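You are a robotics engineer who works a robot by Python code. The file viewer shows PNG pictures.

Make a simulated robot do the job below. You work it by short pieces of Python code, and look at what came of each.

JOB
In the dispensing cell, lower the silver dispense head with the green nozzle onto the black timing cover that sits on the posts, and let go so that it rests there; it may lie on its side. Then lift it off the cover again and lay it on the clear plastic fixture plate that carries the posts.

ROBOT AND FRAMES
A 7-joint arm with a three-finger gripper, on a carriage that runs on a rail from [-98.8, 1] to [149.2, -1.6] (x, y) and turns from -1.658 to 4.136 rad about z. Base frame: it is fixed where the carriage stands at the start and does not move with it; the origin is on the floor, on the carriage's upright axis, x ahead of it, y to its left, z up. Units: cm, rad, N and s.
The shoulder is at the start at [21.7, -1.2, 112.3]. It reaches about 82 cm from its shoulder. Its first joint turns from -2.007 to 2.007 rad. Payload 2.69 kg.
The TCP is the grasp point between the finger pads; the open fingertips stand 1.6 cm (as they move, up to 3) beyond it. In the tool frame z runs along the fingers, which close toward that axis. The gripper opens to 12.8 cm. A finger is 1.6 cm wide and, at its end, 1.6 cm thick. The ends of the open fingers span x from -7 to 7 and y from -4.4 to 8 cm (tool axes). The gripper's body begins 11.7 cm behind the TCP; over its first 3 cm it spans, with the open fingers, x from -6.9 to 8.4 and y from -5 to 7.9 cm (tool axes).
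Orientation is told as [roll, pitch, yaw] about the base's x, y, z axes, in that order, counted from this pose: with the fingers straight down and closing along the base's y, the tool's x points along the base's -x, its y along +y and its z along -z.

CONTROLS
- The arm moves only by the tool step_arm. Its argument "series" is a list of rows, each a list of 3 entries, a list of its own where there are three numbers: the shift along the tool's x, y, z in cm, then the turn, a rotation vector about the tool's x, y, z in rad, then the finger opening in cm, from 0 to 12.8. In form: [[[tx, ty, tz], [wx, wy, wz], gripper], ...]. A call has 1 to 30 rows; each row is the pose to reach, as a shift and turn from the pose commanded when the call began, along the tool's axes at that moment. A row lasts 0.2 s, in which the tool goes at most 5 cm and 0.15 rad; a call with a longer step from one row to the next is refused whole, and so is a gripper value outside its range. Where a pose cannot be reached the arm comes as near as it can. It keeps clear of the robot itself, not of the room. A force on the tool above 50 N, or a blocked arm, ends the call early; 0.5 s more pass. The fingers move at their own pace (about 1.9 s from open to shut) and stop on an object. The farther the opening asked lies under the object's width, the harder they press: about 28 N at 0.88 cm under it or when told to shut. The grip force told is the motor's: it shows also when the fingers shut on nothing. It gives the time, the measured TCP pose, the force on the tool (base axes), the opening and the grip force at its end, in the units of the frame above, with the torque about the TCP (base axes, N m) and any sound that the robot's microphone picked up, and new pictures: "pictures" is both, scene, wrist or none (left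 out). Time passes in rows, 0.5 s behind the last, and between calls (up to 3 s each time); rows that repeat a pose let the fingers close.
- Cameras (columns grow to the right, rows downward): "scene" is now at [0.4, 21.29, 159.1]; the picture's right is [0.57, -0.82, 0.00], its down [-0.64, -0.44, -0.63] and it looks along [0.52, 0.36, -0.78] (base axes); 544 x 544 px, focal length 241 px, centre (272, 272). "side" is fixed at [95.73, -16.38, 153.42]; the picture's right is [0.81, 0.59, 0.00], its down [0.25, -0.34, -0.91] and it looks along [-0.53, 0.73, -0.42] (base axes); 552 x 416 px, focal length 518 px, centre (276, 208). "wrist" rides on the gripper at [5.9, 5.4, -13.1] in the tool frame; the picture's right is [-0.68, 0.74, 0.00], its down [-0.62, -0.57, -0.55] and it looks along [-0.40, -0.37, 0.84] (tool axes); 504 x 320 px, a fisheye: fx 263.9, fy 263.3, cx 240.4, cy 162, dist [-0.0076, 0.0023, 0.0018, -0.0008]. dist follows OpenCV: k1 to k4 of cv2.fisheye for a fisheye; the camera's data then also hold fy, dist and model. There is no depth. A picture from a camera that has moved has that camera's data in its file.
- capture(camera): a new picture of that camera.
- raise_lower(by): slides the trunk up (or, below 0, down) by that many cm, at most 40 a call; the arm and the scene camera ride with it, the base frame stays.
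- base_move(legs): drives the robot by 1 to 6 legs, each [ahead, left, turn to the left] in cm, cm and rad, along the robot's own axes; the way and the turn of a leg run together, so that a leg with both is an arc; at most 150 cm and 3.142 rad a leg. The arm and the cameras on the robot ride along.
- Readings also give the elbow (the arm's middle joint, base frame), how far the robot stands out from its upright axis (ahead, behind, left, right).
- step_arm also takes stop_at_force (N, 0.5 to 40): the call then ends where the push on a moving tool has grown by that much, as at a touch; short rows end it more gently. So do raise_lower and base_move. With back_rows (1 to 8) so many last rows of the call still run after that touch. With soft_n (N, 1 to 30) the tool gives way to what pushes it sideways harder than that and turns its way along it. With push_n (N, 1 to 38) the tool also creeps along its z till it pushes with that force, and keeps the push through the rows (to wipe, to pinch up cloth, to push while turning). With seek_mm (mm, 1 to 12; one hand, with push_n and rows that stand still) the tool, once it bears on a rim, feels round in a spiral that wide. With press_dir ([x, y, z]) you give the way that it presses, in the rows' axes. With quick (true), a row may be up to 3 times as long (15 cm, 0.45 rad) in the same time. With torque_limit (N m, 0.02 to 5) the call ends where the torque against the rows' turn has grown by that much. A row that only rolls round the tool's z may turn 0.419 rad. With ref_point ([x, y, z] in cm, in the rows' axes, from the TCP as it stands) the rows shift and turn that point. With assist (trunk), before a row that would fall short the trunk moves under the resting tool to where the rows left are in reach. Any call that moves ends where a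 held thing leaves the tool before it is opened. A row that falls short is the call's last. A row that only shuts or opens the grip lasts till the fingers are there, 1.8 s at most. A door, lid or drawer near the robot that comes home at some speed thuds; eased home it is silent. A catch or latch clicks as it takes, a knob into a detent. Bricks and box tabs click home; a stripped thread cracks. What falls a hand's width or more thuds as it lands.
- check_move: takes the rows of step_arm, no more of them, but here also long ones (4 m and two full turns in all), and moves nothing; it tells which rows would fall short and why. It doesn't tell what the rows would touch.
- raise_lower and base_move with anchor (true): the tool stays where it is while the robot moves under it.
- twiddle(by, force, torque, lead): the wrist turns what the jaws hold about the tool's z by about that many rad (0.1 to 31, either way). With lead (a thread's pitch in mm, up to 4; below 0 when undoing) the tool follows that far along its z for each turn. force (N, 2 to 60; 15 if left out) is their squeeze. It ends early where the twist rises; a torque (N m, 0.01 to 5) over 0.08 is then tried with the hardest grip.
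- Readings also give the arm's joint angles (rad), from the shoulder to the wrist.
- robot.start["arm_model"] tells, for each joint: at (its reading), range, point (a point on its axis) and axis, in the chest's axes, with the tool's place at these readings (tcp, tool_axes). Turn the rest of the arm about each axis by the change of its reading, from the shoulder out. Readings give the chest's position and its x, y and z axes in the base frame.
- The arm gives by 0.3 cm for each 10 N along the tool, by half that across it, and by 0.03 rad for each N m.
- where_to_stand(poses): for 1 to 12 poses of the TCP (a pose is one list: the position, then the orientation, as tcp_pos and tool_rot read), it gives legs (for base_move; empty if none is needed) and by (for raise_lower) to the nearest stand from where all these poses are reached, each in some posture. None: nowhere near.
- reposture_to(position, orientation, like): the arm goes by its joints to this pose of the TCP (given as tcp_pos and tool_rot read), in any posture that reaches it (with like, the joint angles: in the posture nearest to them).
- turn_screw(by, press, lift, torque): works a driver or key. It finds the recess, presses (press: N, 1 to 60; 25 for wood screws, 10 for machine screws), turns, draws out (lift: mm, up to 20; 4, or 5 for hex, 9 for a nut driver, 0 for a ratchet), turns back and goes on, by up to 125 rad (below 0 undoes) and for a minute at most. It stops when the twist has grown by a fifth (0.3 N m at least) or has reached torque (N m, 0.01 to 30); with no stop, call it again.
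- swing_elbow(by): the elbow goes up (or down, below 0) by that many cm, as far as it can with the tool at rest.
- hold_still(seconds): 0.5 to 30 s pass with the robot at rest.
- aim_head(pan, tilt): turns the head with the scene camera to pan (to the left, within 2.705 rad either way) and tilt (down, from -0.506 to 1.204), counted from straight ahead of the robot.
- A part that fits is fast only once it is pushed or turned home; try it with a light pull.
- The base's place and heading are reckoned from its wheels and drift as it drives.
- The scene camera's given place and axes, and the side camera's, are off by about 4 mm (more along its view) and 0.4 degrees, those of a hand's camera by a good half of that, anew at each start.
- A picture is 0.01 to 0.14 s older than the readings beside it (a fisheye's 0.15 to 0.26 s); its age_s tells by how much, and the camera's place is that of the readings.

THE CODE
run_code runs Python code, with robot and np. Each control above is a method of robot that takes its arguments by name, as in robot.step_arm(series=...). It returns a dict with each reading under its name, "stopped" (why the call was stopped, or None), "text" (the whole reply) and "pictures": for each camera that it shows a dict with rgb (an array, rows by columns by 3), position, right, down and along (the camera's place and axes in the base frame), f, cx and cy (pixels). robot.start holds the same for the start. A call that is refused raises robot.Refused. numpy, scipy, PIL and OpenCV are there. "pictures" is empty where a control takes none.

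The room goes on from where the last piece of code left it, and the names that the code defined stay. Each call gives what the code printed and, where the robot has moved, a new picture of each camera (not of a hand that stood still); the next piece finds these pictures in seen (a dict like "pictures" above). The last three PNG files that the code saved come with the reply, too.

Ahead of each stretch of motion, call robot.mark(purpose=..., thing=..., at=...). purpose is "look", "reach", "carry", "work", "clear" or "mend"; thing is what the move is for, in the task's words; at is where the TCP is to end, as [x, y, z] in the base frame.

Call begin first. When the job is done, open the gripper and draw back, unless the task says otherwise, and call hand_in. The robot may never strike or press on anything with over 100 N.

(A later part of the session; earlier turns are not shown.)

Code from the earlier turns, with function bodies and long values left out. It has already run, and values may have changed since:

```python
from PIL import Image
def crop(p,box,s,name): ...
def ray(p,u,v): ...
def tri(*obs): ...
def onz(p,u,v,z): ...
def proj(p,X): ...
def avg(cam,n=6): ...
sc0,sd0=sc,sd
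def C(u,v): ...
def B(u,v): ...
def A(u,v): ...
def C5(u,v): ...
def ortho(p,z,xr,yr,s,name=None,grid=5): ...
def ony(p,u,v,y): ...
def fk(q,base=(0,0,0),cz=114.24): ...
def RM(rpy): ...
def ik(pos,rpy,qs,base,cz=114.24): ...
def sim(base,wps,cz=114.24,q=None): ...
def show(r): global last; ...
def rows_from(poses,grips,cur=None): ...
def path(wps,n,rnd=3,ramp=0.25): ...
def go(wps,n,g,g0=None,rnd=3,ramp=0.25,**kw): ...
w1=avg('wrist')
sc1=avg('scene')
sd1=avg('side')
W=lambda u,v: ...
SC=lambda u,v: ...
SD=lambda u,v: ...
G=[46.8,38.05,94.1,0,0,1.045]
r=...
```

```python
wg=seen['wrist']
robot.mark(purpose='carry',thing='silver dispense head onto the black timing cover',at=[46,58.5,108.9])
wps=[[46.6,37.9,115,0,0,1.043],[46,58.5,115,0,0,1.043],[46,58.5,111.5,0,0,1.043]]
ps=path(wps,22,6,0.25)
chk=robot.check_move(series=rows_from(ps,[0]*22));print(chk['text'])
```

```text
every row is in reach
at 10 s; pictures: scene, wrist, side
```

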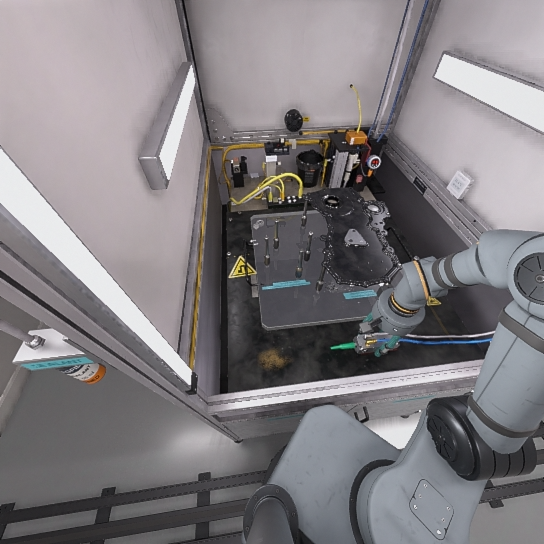

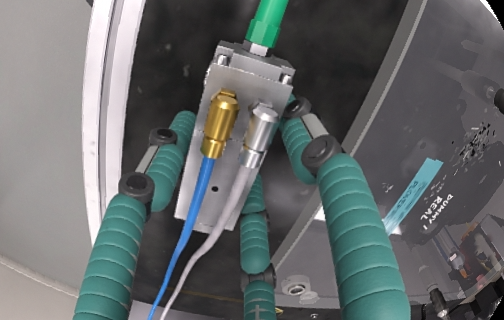

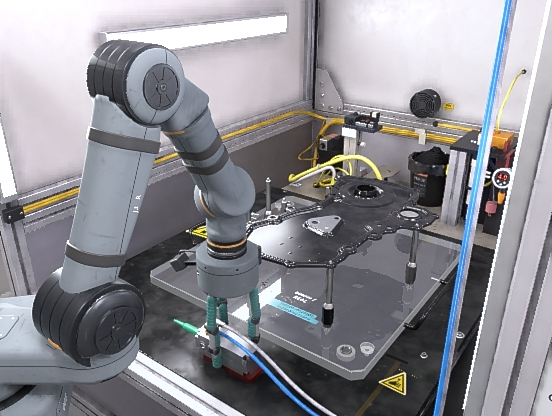

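```python
r=go(wps,22,0,rnd=6)
```

```text
{'stopped': None, 't': 15.0, 'tcp_pos': [46.21, 58.65, 111.4], 'tool_rot': [0.002, 0.001, 1.042], 'force': [-0.7, 0.3, -7.3], 'torque': [0.09, -0.02, 0.02], 'opening': 5.72, 'finger_force': 27.1, 'joint angles': [-0.119, -0.522, 0.574, 1.018, -0.599, 1.88, -0.171], 'elbow': [43.75, 35.41, 136.65], 'robot x, y, heading': [28.75, -0.43, 0.83], 'chest position': [28.81, -0.27, 114.37]}
["joints allow a turn about the tool's z of: [3.142, -2.793]"]
at 15 s; pictures: scene, wrist, side
```

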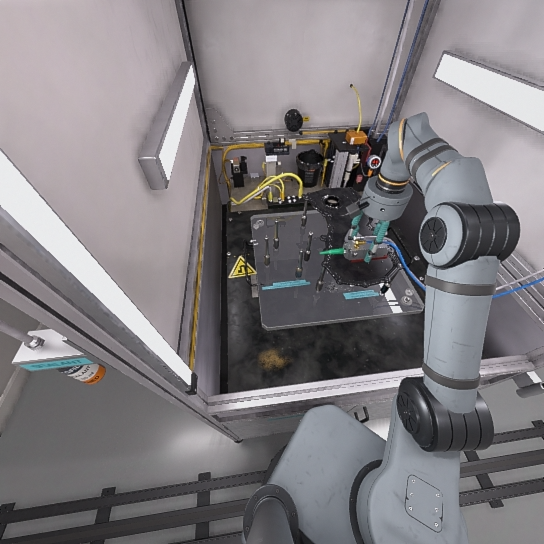

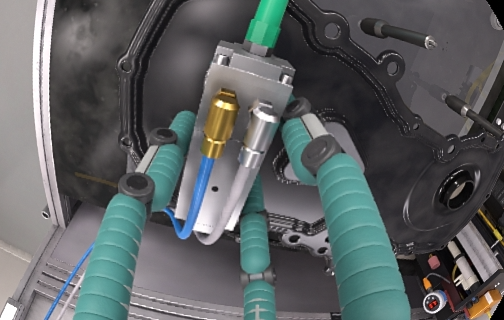

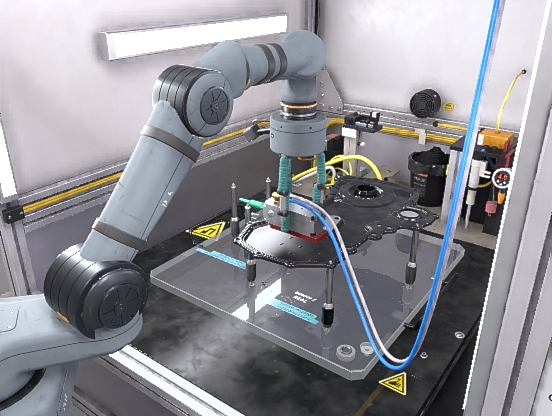

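```python
w2=avg('wrist');sc2=avg('scene');sd2=avg('side')
crop(sd2,(220,150,400,300),7,'a.png')
crop(sc2,(305,205,435,310),9,'b.png')
ortho(w2,104.8,(30,66),(44,76),28,'c.png')
print(w2['position'])
```

```text
[ 38.59  56.37 124.5 ]
at 15 s; pictures: a.png, b.png, c.png
```

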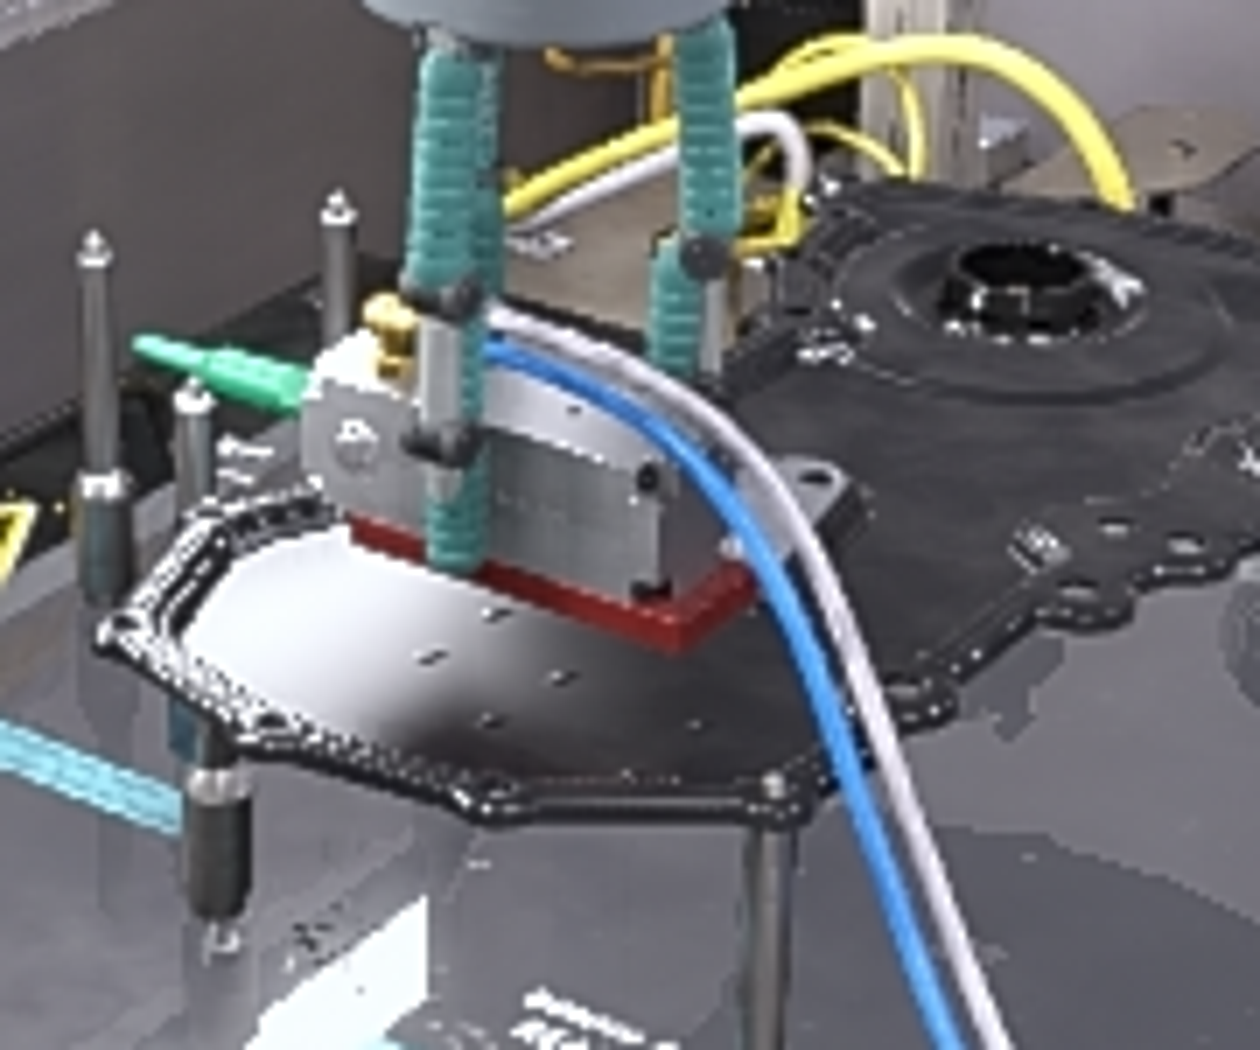

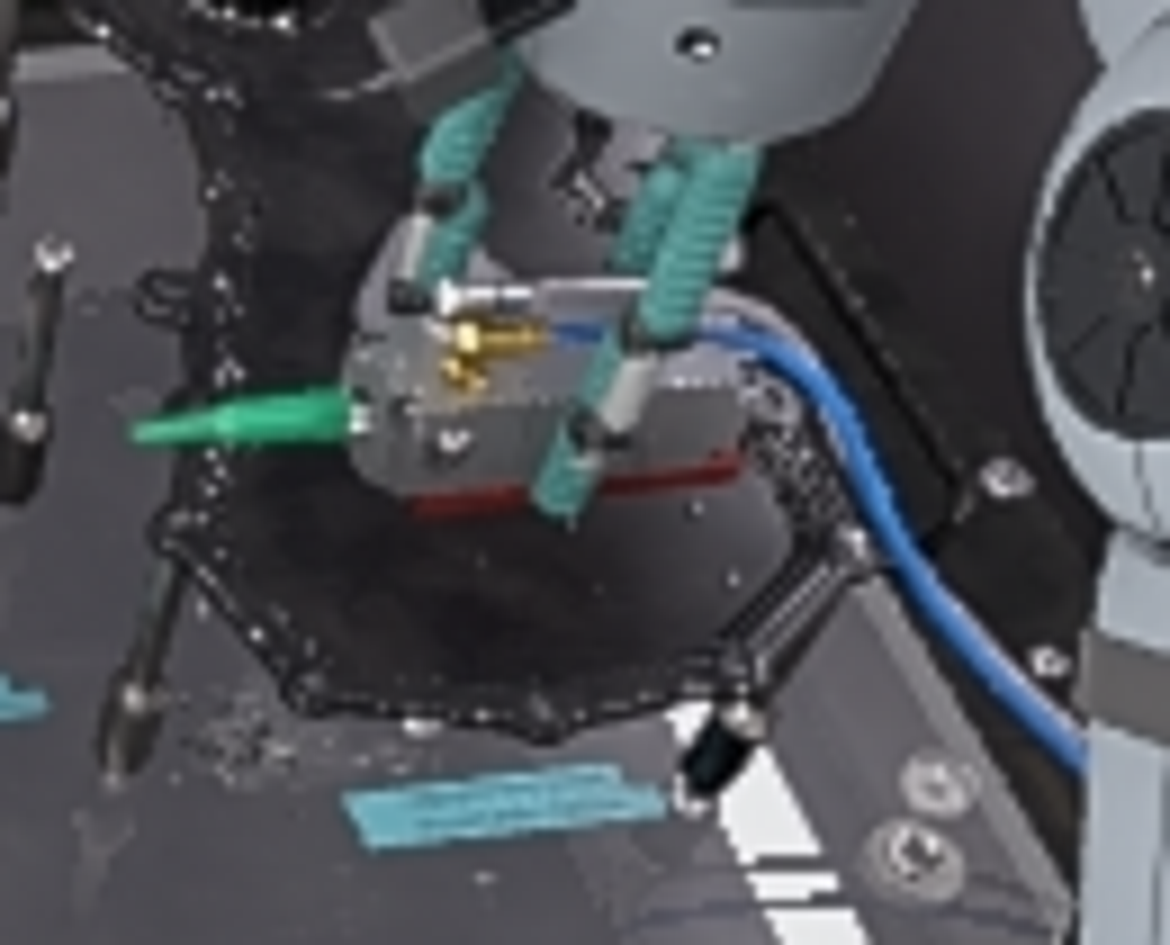

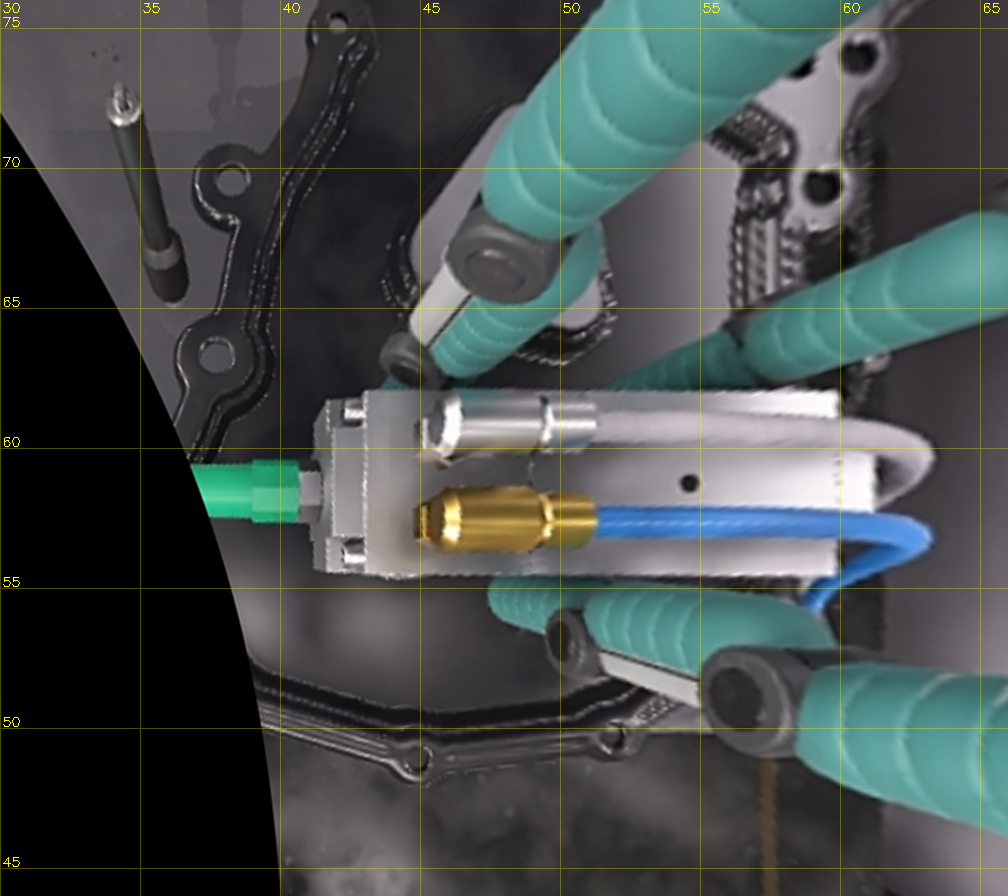

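```python
zs=[110.9,110.4,110.0,109.7,109.45,109.25,109.05,108.85,108.65,108.45,108.25,108.05,107.85]
ps=[[max(45.95,46.21-0.09*(i+1)),max(58.5,58.65-0.05*(i+1)),z,0,0,1.043] for i,z in enumerate(zs)]
r=robot.step_arm(series=rows_from(ps,[0]*len(ps)),stop_at_force=4);show(r)
crop(avg('side',3),(220,150,400,300),7,'a.png')
```

```text
{'stopped': "stopped in row 11: the force on the tool changed by as much as was asked; the commanded pose now lies on the row's line, as far along as the tool got", 't': 17.7, 'tcp_pos': [45.88, 58.56, 108.82], 'tool_rot': [0.002, 0.002, 1.042], 'force': [0.2, -0.6, -5.5], 'torque': [0.05, 0.01, -0.05], 'opening': 5.72, 'finger_force': 26.7, 'joint angles': [-0.073, -0.59, 0.572, 1.127, -0.529, 1.731, -0.08], 'elbow': [43.81, 34.68, 136.48], 'robot x, y, heading': [28.75, -0.43, 0.83], 'chest position': [28.81, -0.28, 114.36]}
["joints allow a turn about the tool's z of: [3.142, -2.793]", "stopped in row 11: the force on the tool changed by as much as was asked; the commanded pose now lies on the row's line, as far along as the tool got"]
at 18 s; pictures: scene, wrist, side, a.png
```

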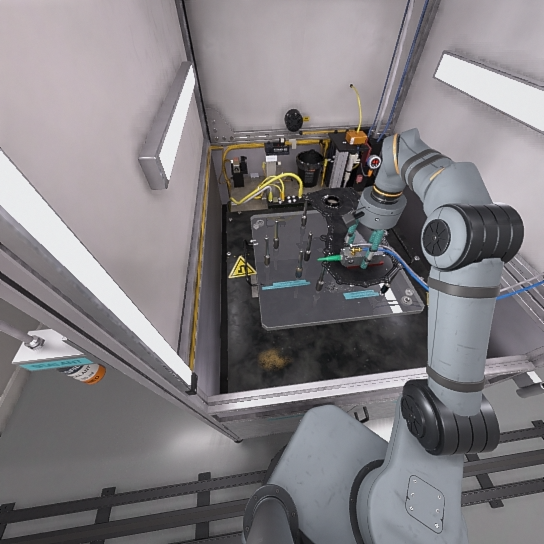

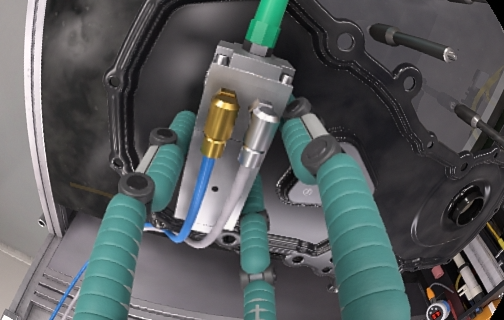

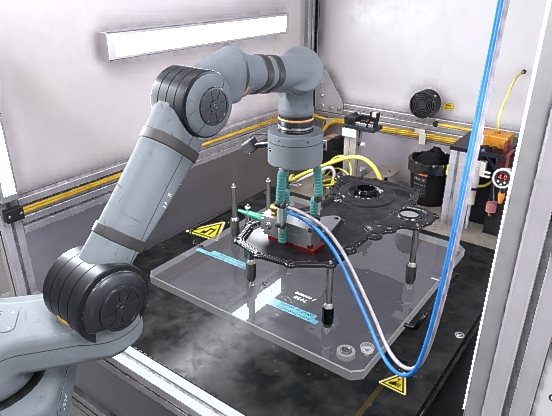

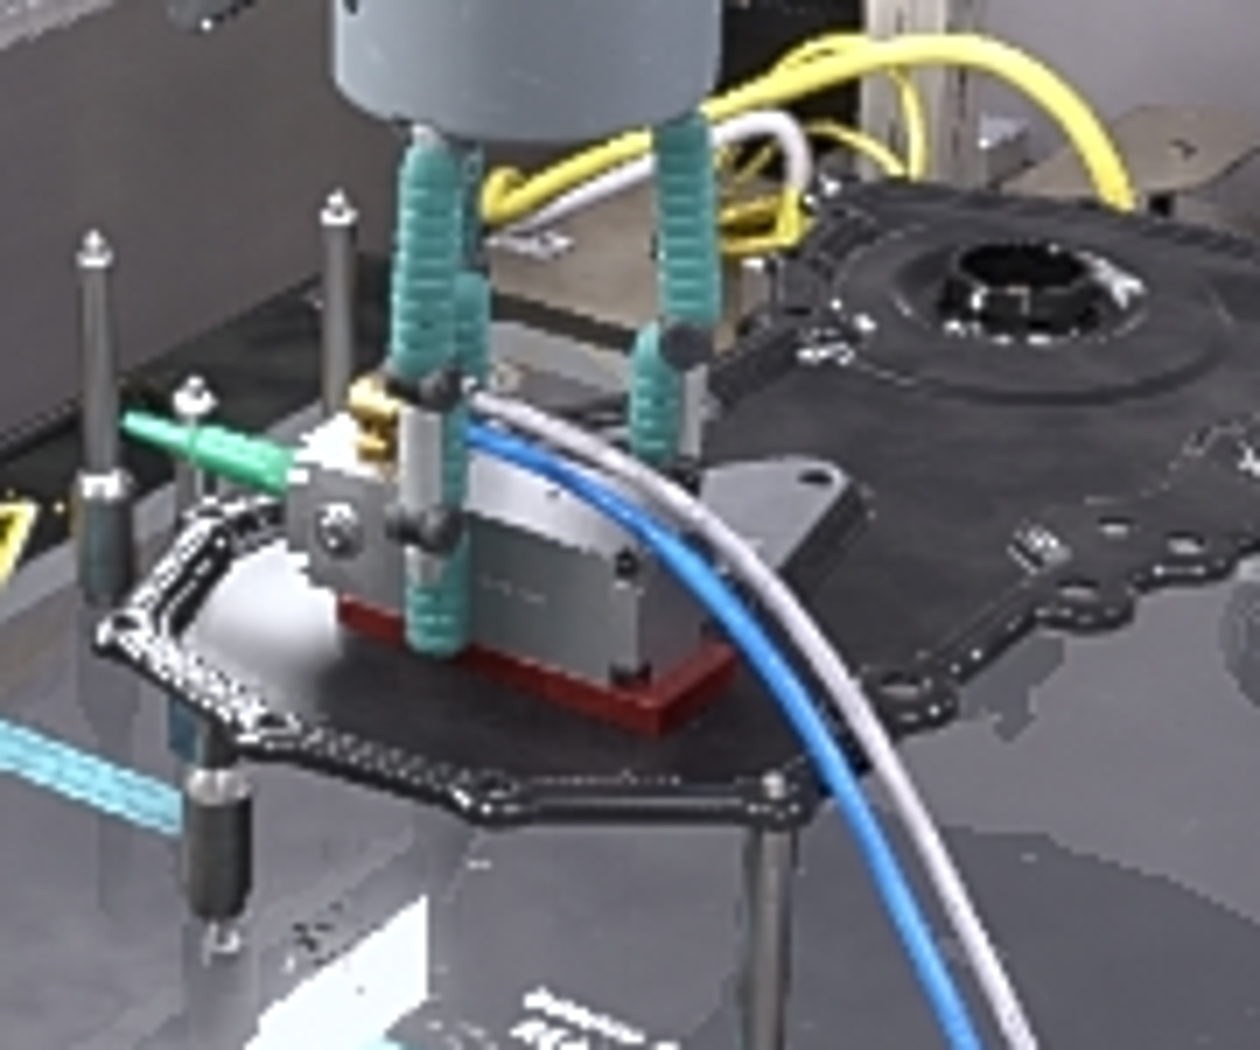

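```python
robot.mark(purpose='clear',thing='silver dispense head resting on the black timing cover',at=[45.9,58.55,108.8])
r=robot.step_arm(series=[[[0,0,0.12],[0,0,0],0],[[0,0,0.12],[0,0,0],11.5]]);show(r)
r=robot.hold_still(seconds=2);show(r)
crop(avg('side',3),(220,150,400,300),7,'a.png')
crop(avg('wrist',3),(100,0,400,320),3,'b.png')
```

```text
{'stopped': None, 't': 19.6, 'tcp_pos': [45.93, 58.55, 108.78], 'tool_rot': [-0.003, -0.004, 1.048], 'force': [-0.5, -0.3, -0.5], 'torque': [0.0, -0.02, -0.01], 'opening': 11.51, 'finger_force': 0.1, 'joint angles': [-0.073, -0.593, 0.572, 1.133, -0.531, 1.723, -0.079], 'elbow': [44.02, 34.91, 136.48], 'robot x, y, heading': [28.75, -0.43, 0.83], 'chest position': [28.79, -0.32, 114.37]}
["joints allow a turn about the tool's z of: [3.142, -2.793]"]
{'stopped': None, 't': 21.6, 'tcp_pos': [45.91, 58.55, 108.77], 'tool_rot': [-0.003, -0.004, 1.048], 'force': [-0.5, -1.2, 0.2], 'torque': [0.0, -0.02, -0.01], 'opening': 11.51, 'finger_force': 0.1, 'joint angles': [-0.073, -0.593, 0.572, 1.133, -0.531, 1.723, -0.079], 'elbow': [44.02, 34.91, 136.48], 'robot x, y, heading': [28.75, -0.43, 0.83], 'chest position': [28.79, -0.33, 114.37]}
['mean force: [-0.07, 0.02, 0.01]']
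at 22 s; pictures: scene, wrist, side, a.png, b.png
```

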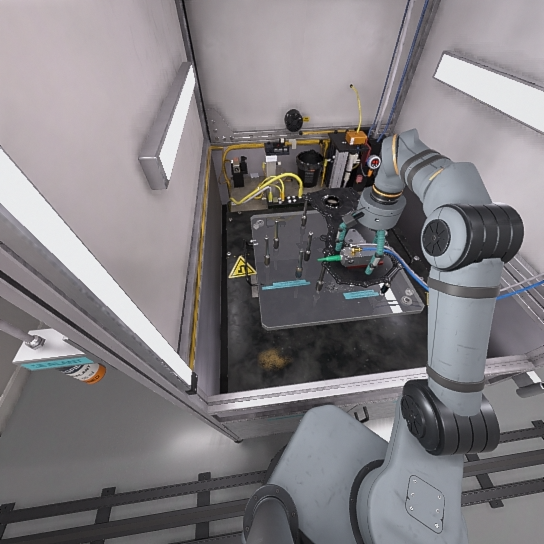

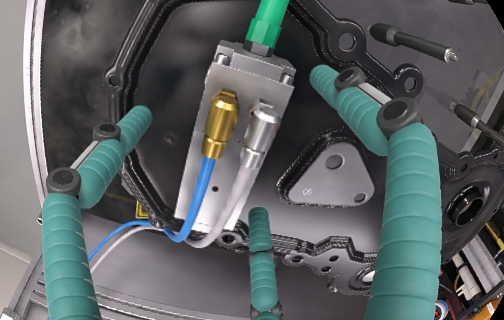

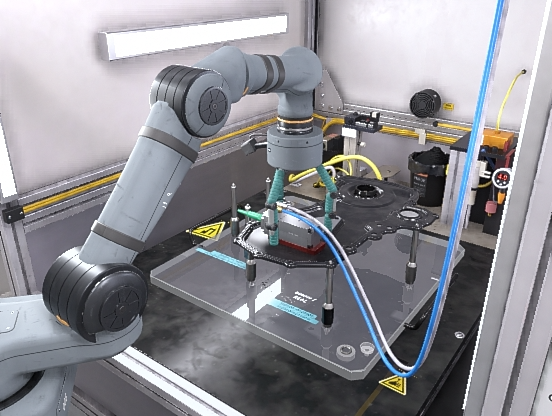

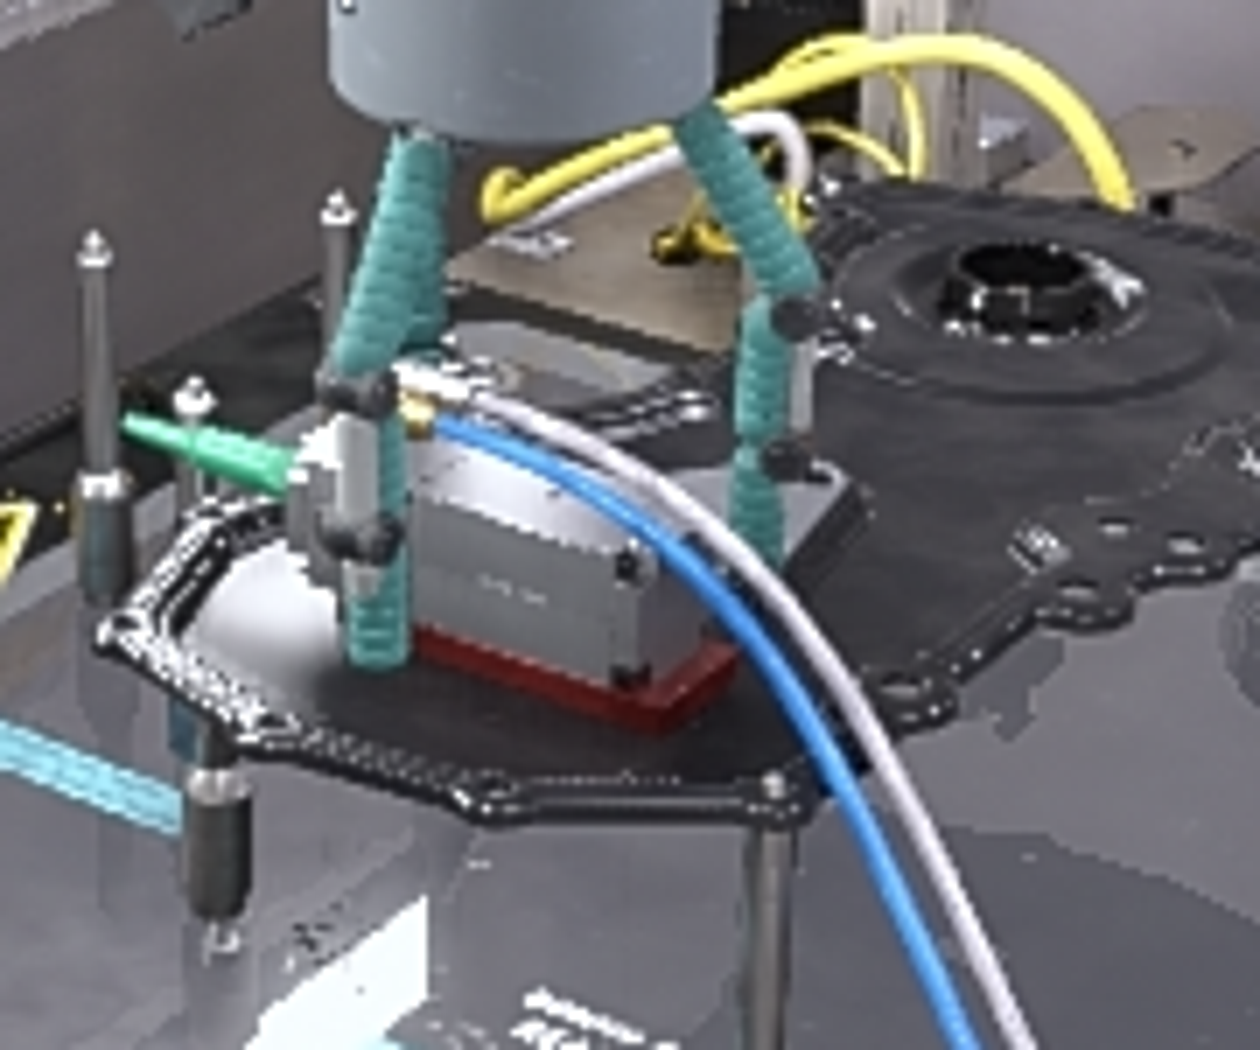

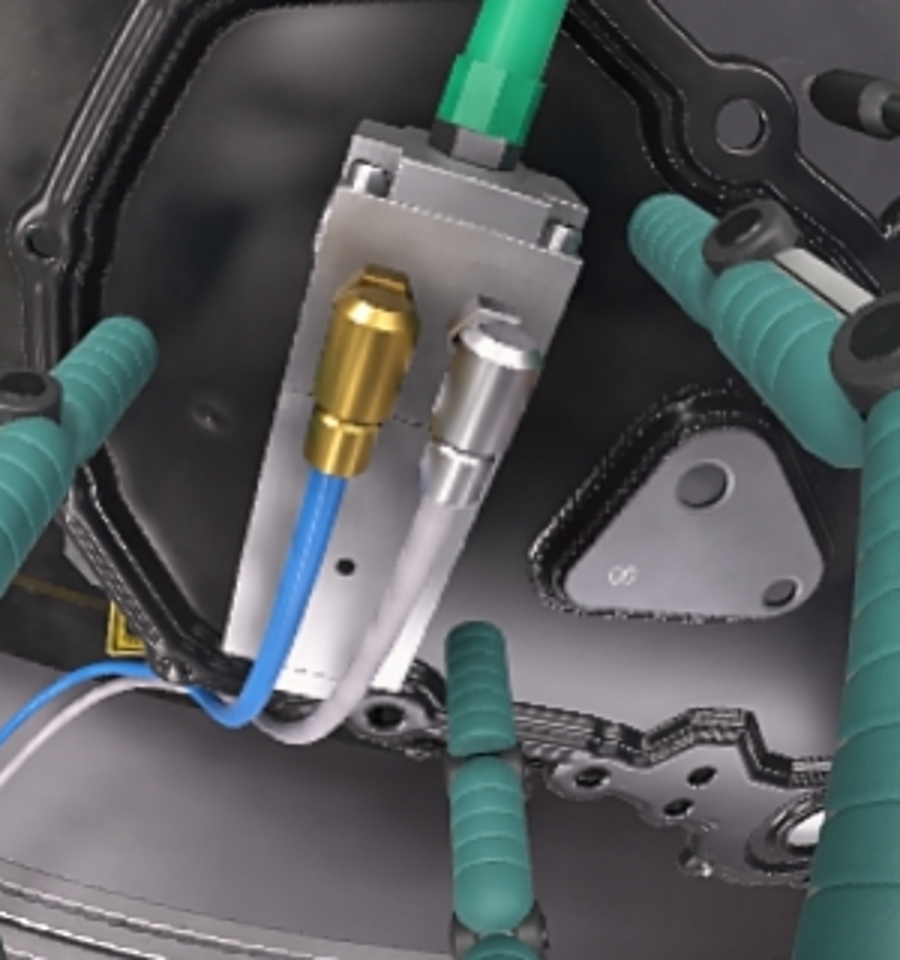

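```python
YF=1.045-0.45
wps=[[45.9,58.55,114.8,0,0,1.045],[38,47.5,114.8,0,0,1.045-0.22],[27.5,48.3,112.5,0,0,YF+0.03],[27,53.6,98.5,0,0,YF]]
chk=robot.check_move(series=rows_from(path(wps,22,5),[0]*22));print(chk['text'])
if 'every row is in reach' in chk['text']:
    robot.mark(purpose='reach',thing='silver dispense head',at=[45.9,58.55,108.8])
    r=robot.step_arm(series=[[[0,0,0],[0,0,0],0]]);show(r)
    if abs(r['opening']-5.72)<0.25 and r['finger_force']>20:
        robot.mark(purpose='carry',thing='silver dispense head onto the clear plastic fixture plate',at=[27,53.6,95.9])
        r=go(wps,22,0,rnd=5)
crop(avg('side',3),(130,170,370,370),5,'a.png')
crop(avg('scene',3),(230,230,400,350),7,'b.png')
```

```text
every row is in reach
{'stopped': None, 't': 23.3, 'tcp_pos': [45.91, 58.55, 108.78], 'tool_rot': [-0.002, -0.005, 1.045], 'force': [-0.2, 0.1, -0.1], 'torque': [-0.01, -0.02, -0.02], 'opening': 5.77, 'finger_force': 27.0, 'joint angles': [-0.073, -0.593, 0.572, 1.133, -0.531, 1.723, -0.077], 'elbow': [44.02, 34.91, 136.48], 'robot x, y, heading': [28.75, -0.43, 0.83], 'chest position': [28.79, -0.33, 114.37]}
['mean force: [-0.23, -0.13, 0.03]', "joints allow a turn about the tool's z of: [3.142, -2.793]"]
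{'stopped': 'stopped in row 10: the held thing left the tool; the commanded pose is now the measured one', 't': 25.7, 'tcp_pos': [39.15, 49.82, 114.86], 'tool_rot': [-0.002, 0.002, 0.857], 'force': [0.9, 0.1, 0.0], 'torque': [-0.03, -0.02, 0.02], 'opening': 0.24, 'finger_force': 7.9, 'joint angles': [-0.106, -0.724, 0.216, 1.45, -0.552, 1.782, 0.25], 'elbow': [41.48, 26.16, 141.54], 'robot x, y, heading': [28.75, -0.43, 0.83], 'chest position': [28.81, -0.27, 114.37]}
["joints allow a turn about the tool's z of: [2.967, -3.142]", 'stopped in row 10: the held thing left the tool; the commanded pose is now the measured one']
at 26 s; pictures: scene, wrist, side, a.png, b.png
```

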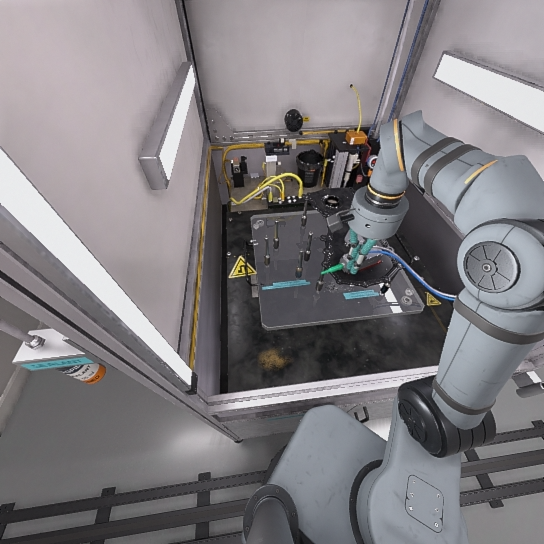

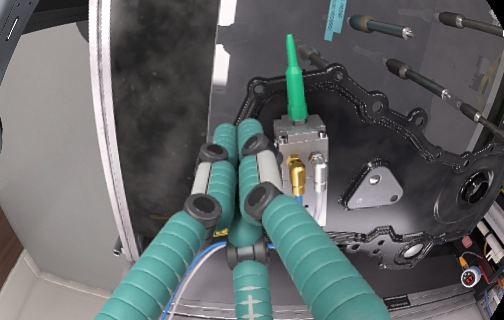

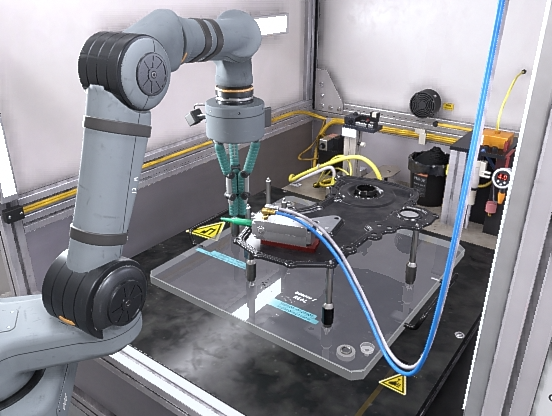

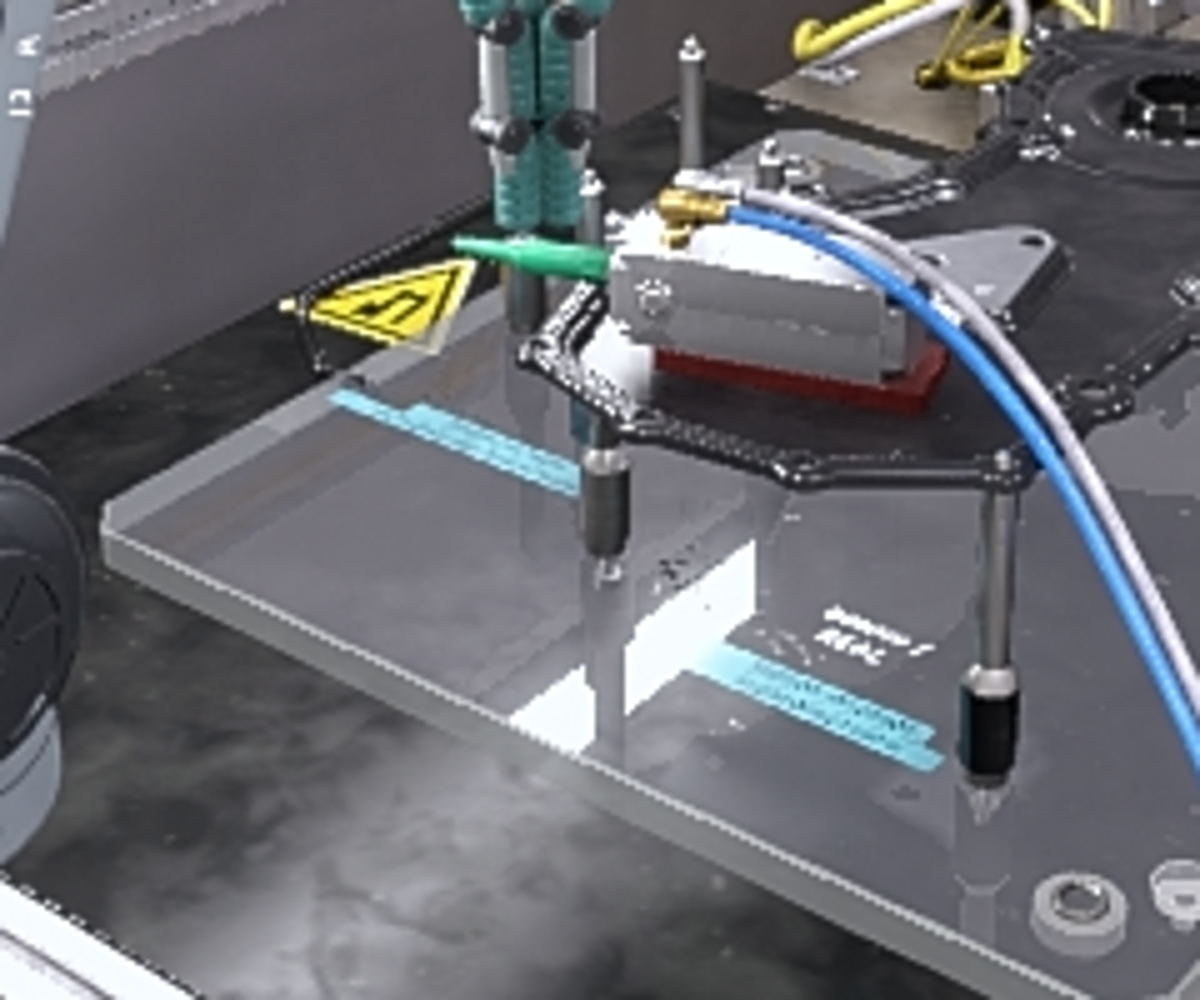

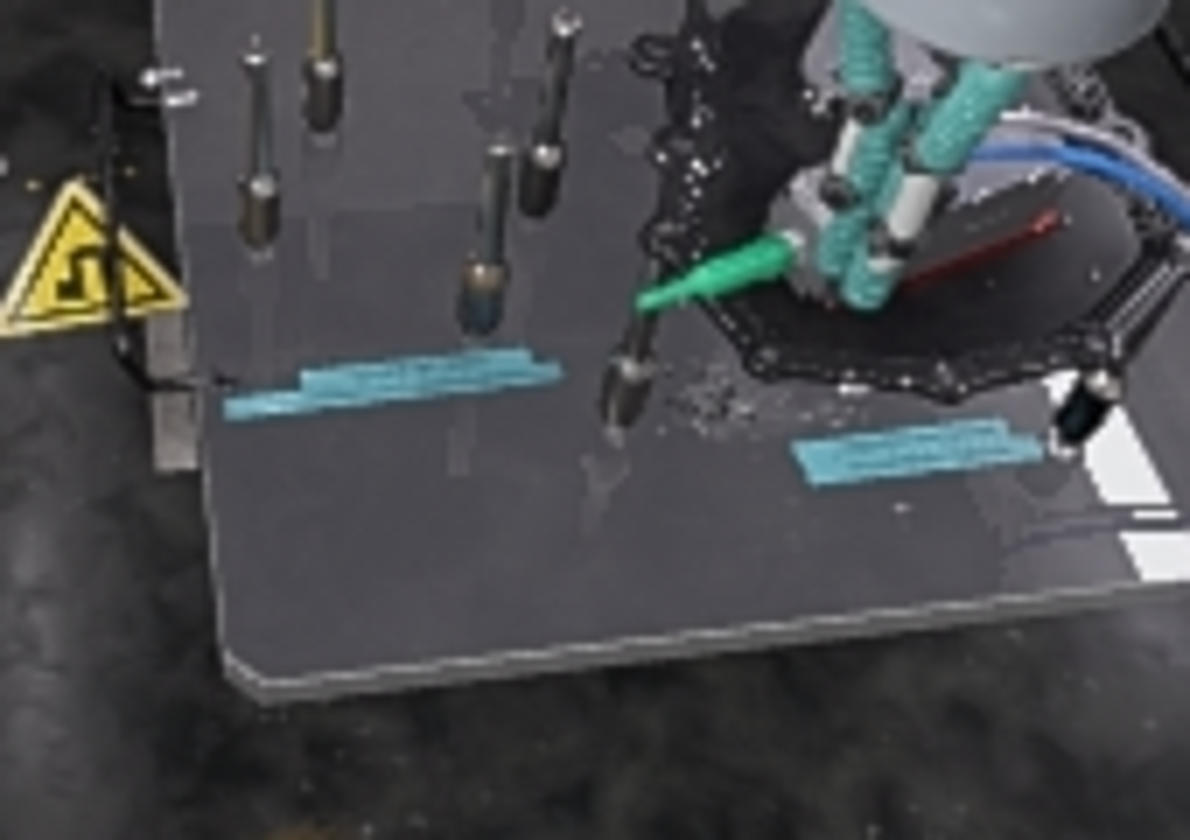

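```python
print(r['text'])
w3=avg('wrist');sc3=avg('scene');sd3=avg('side')
ortho(w3,109.5,(30,60),(48,66),40,'a.png',grid=2)
a=np.asarray(sd0['rgb'])[150:416,220:500];b=np.asarray(sd3['rgb'])[150:416,220:500]
Image.fromarray(np.hstack([b,np.clip(np.abs(a-b)*3,0,255)]).astype(np.uint8)).resize((1680,798),Image.BICUBIC).save('b.png')
crop(w3,(130,20,430,320),4,'c.png')
```

```text
t: 25.7
tcp_pos: [39.15, 49.82, 114.86]
tool_rot: [-0.002, 0.002, 0.857]
force: [0.9, 0.1, 0.0]
torque: [-0.03, -0.02, 0.02]
opening: 0.24
finger_force: 7.9
joint angles: [-0.106, -0.724, 0.216, 1.45, -0.552, 1.782, 0.25]
elbow: [41.48, 26.16, 141.54]
joints allow a turn about the tool's z of: [2.967, -3.142]
trunk travel left (down, up): [-76.0, 23.0]
robot x, y, heading: [28.75, -0.43, 0.83]
stands out: [103.4, 108.3, 118.9, 113.4]
chest position: [28.81, -0.27, 114.37]
chest axes: [[0.6751, 0.7378, -0.0006], [-0.7378, 0.6751, -0.0003], [0.0002, 0.0006, 1.0]]
head pan, tilt: [0.604, 0.89]
stopped in row 10: the held thing left the tool; the commanded pose is now the measured one
at 26 s; pictures: a.png, b.png, c.png
```

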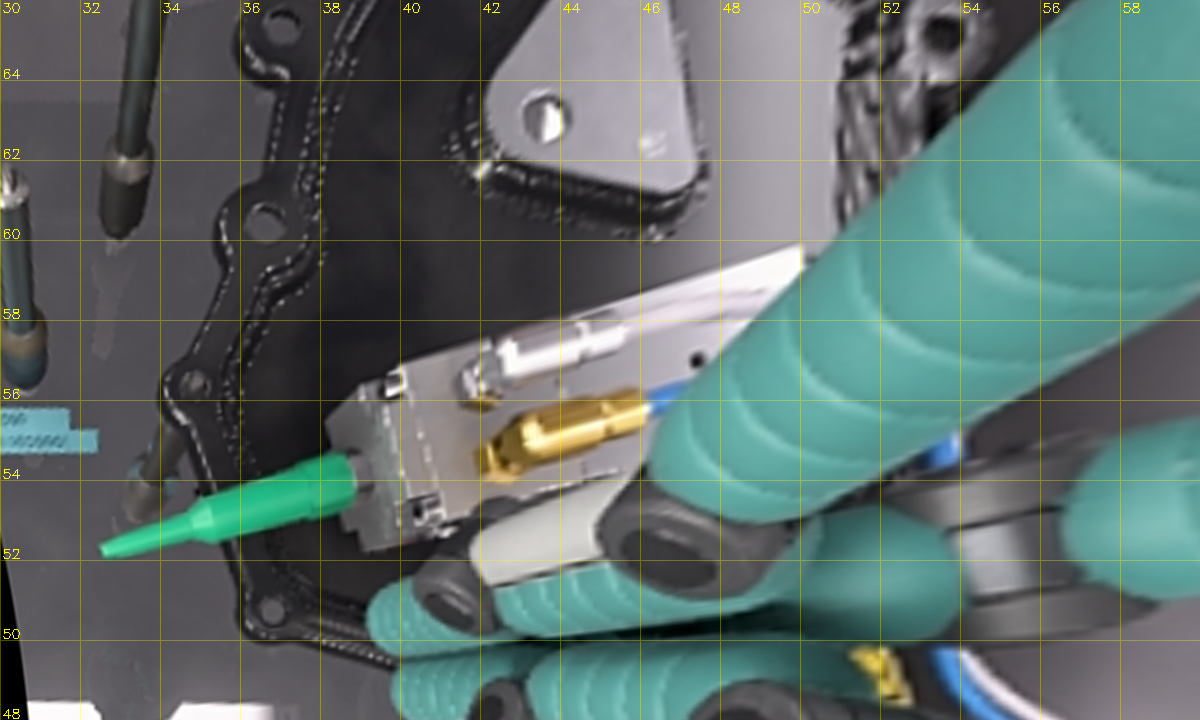

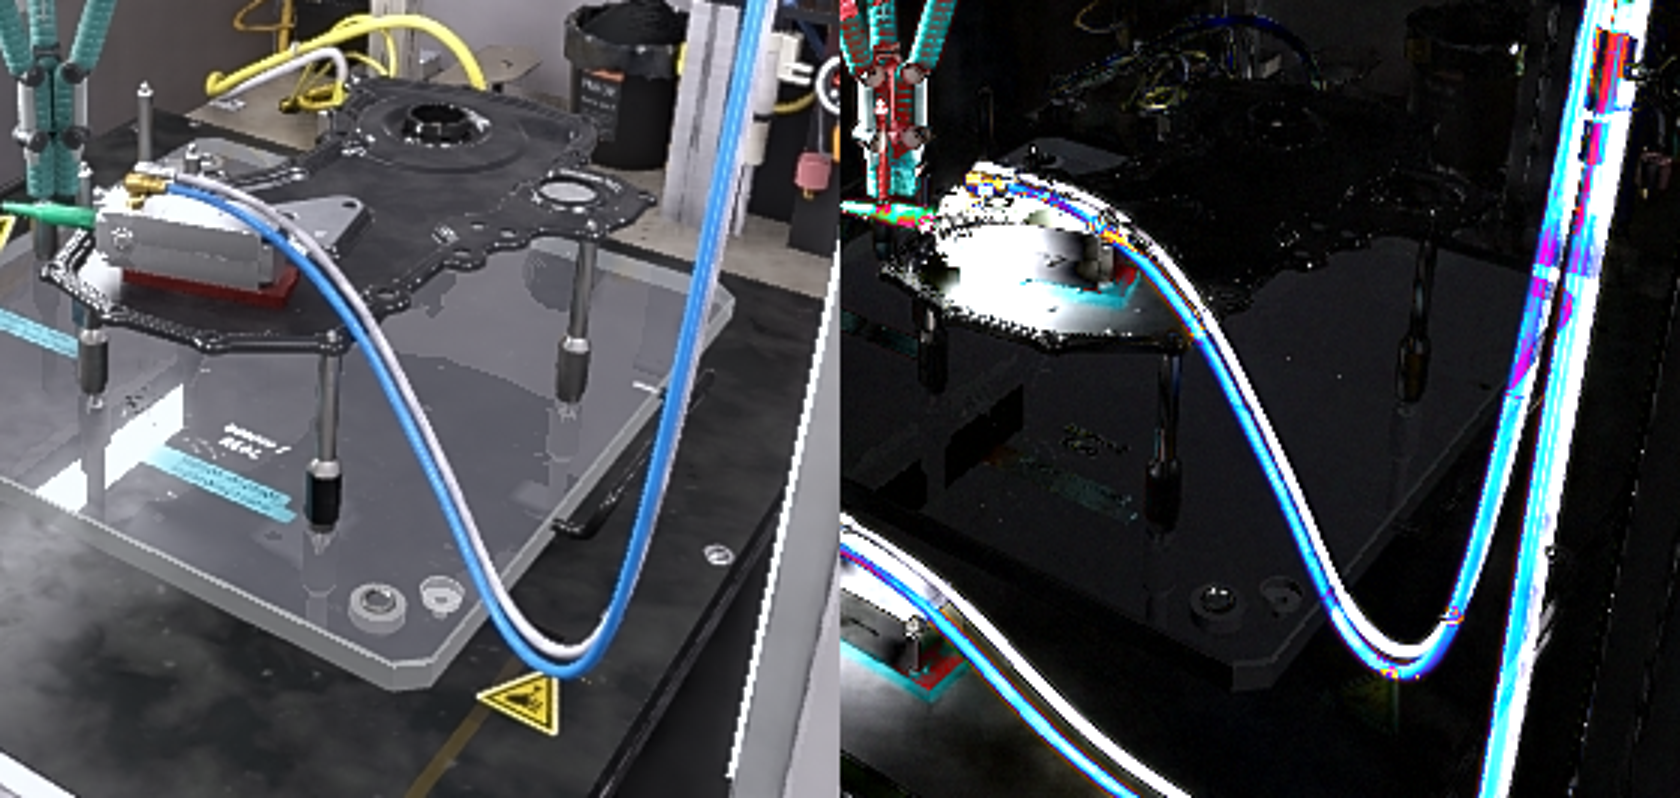

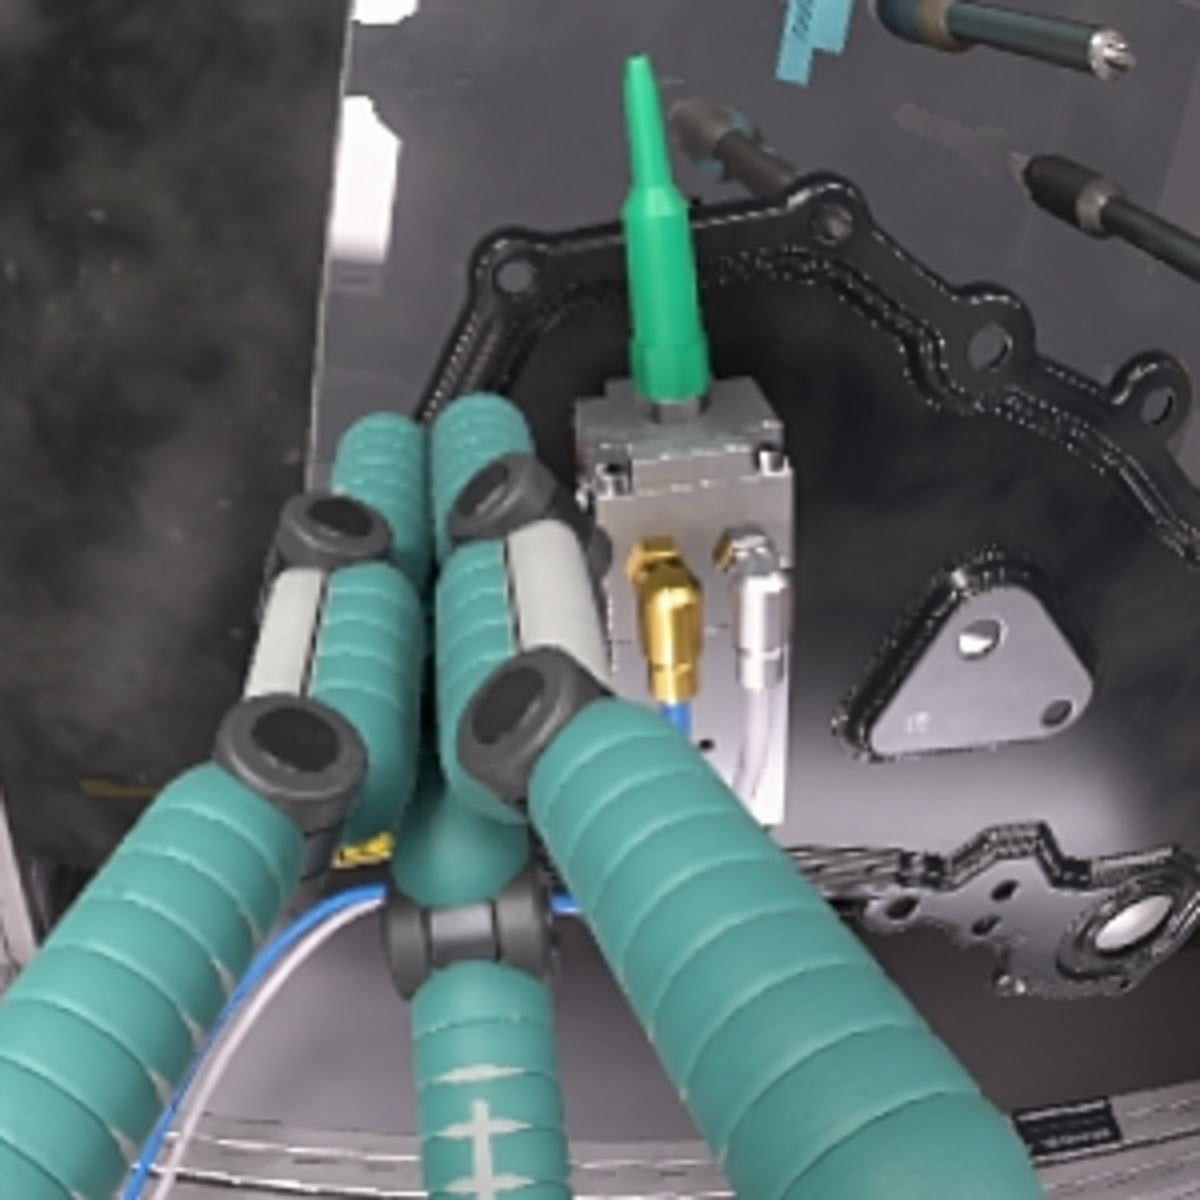

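```python
def hole(p,u,v):
    g=np.asarray(p['rgb']).astype(float).mean(2)[v-5:v+6,u-5:u+6];w=np.clip(np.median(g)*0.7-g,0,None)
    yy,xx=np.mgrid[v-5:v+6,u-5:u+6];return (w*xx).sum()/w.sum()+0.5,(w*yy).sum()/w.sum()+0.5
hg=hole(wg,214,188);h2=hole(w2,214,188);print(hg,h2)
print('hole rel TCP in first grip',onz(wg,*hg,94.8)-[46.6,37.84,94.07])
W3=lambda u,v:(w3,130+u/4,20+v/4)
H=onz(*W3(706,745),109.5);e1=onz(*W3(795,482),109.5);e2=onz(*W3(785,822),109.5)
ang=np.arctan2(*(e2-e1)[[1,0]]);print(H,e1,e2,ang)
print('nozzle tip',tri(W3(638,58),(sd3,130+456/5,170+244/5),(sc3,230+640/7,230+303/7)))
a=onz(sd3,130+655/5,170+370/5,104.7);b=onz(sd3,130+922/5,170+412/5,104.7);print(a,b,np.arctan2(*(b-a)[[1,0]]))
Image.fromarray(np.hstack([np.asarray(wg['rgb'])[20:260,140:340],np.asarray(w2['rgb'])[20:260,140:340]]).astype(np.uint8)).resize((1600,960),Image.BICUBIC).save('a.png')
```

```text
(np.float64(215.04081992465157), np.float64(189.01888350685746)) (np.float64(215.12855882343467), np.float64(188.9761295973671))
hole rel TCP in first grip [ 2.47 -0.62  0.73]
[ 47.42  56.98 109.5 ] [ 40.22  57.01 109.5 ] [ 49.96  59.94 109.5 ] 0.29221016094236496
nozzle tip (array([ 32.33,  52.54, 107.99]), [0.31, 0.46, 0.44])
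[ 41.51  53.   104.7 ] [ 51.62  56.34 104.7 ] 0.3190775580897634
at 26 s; pictures: a.png
```

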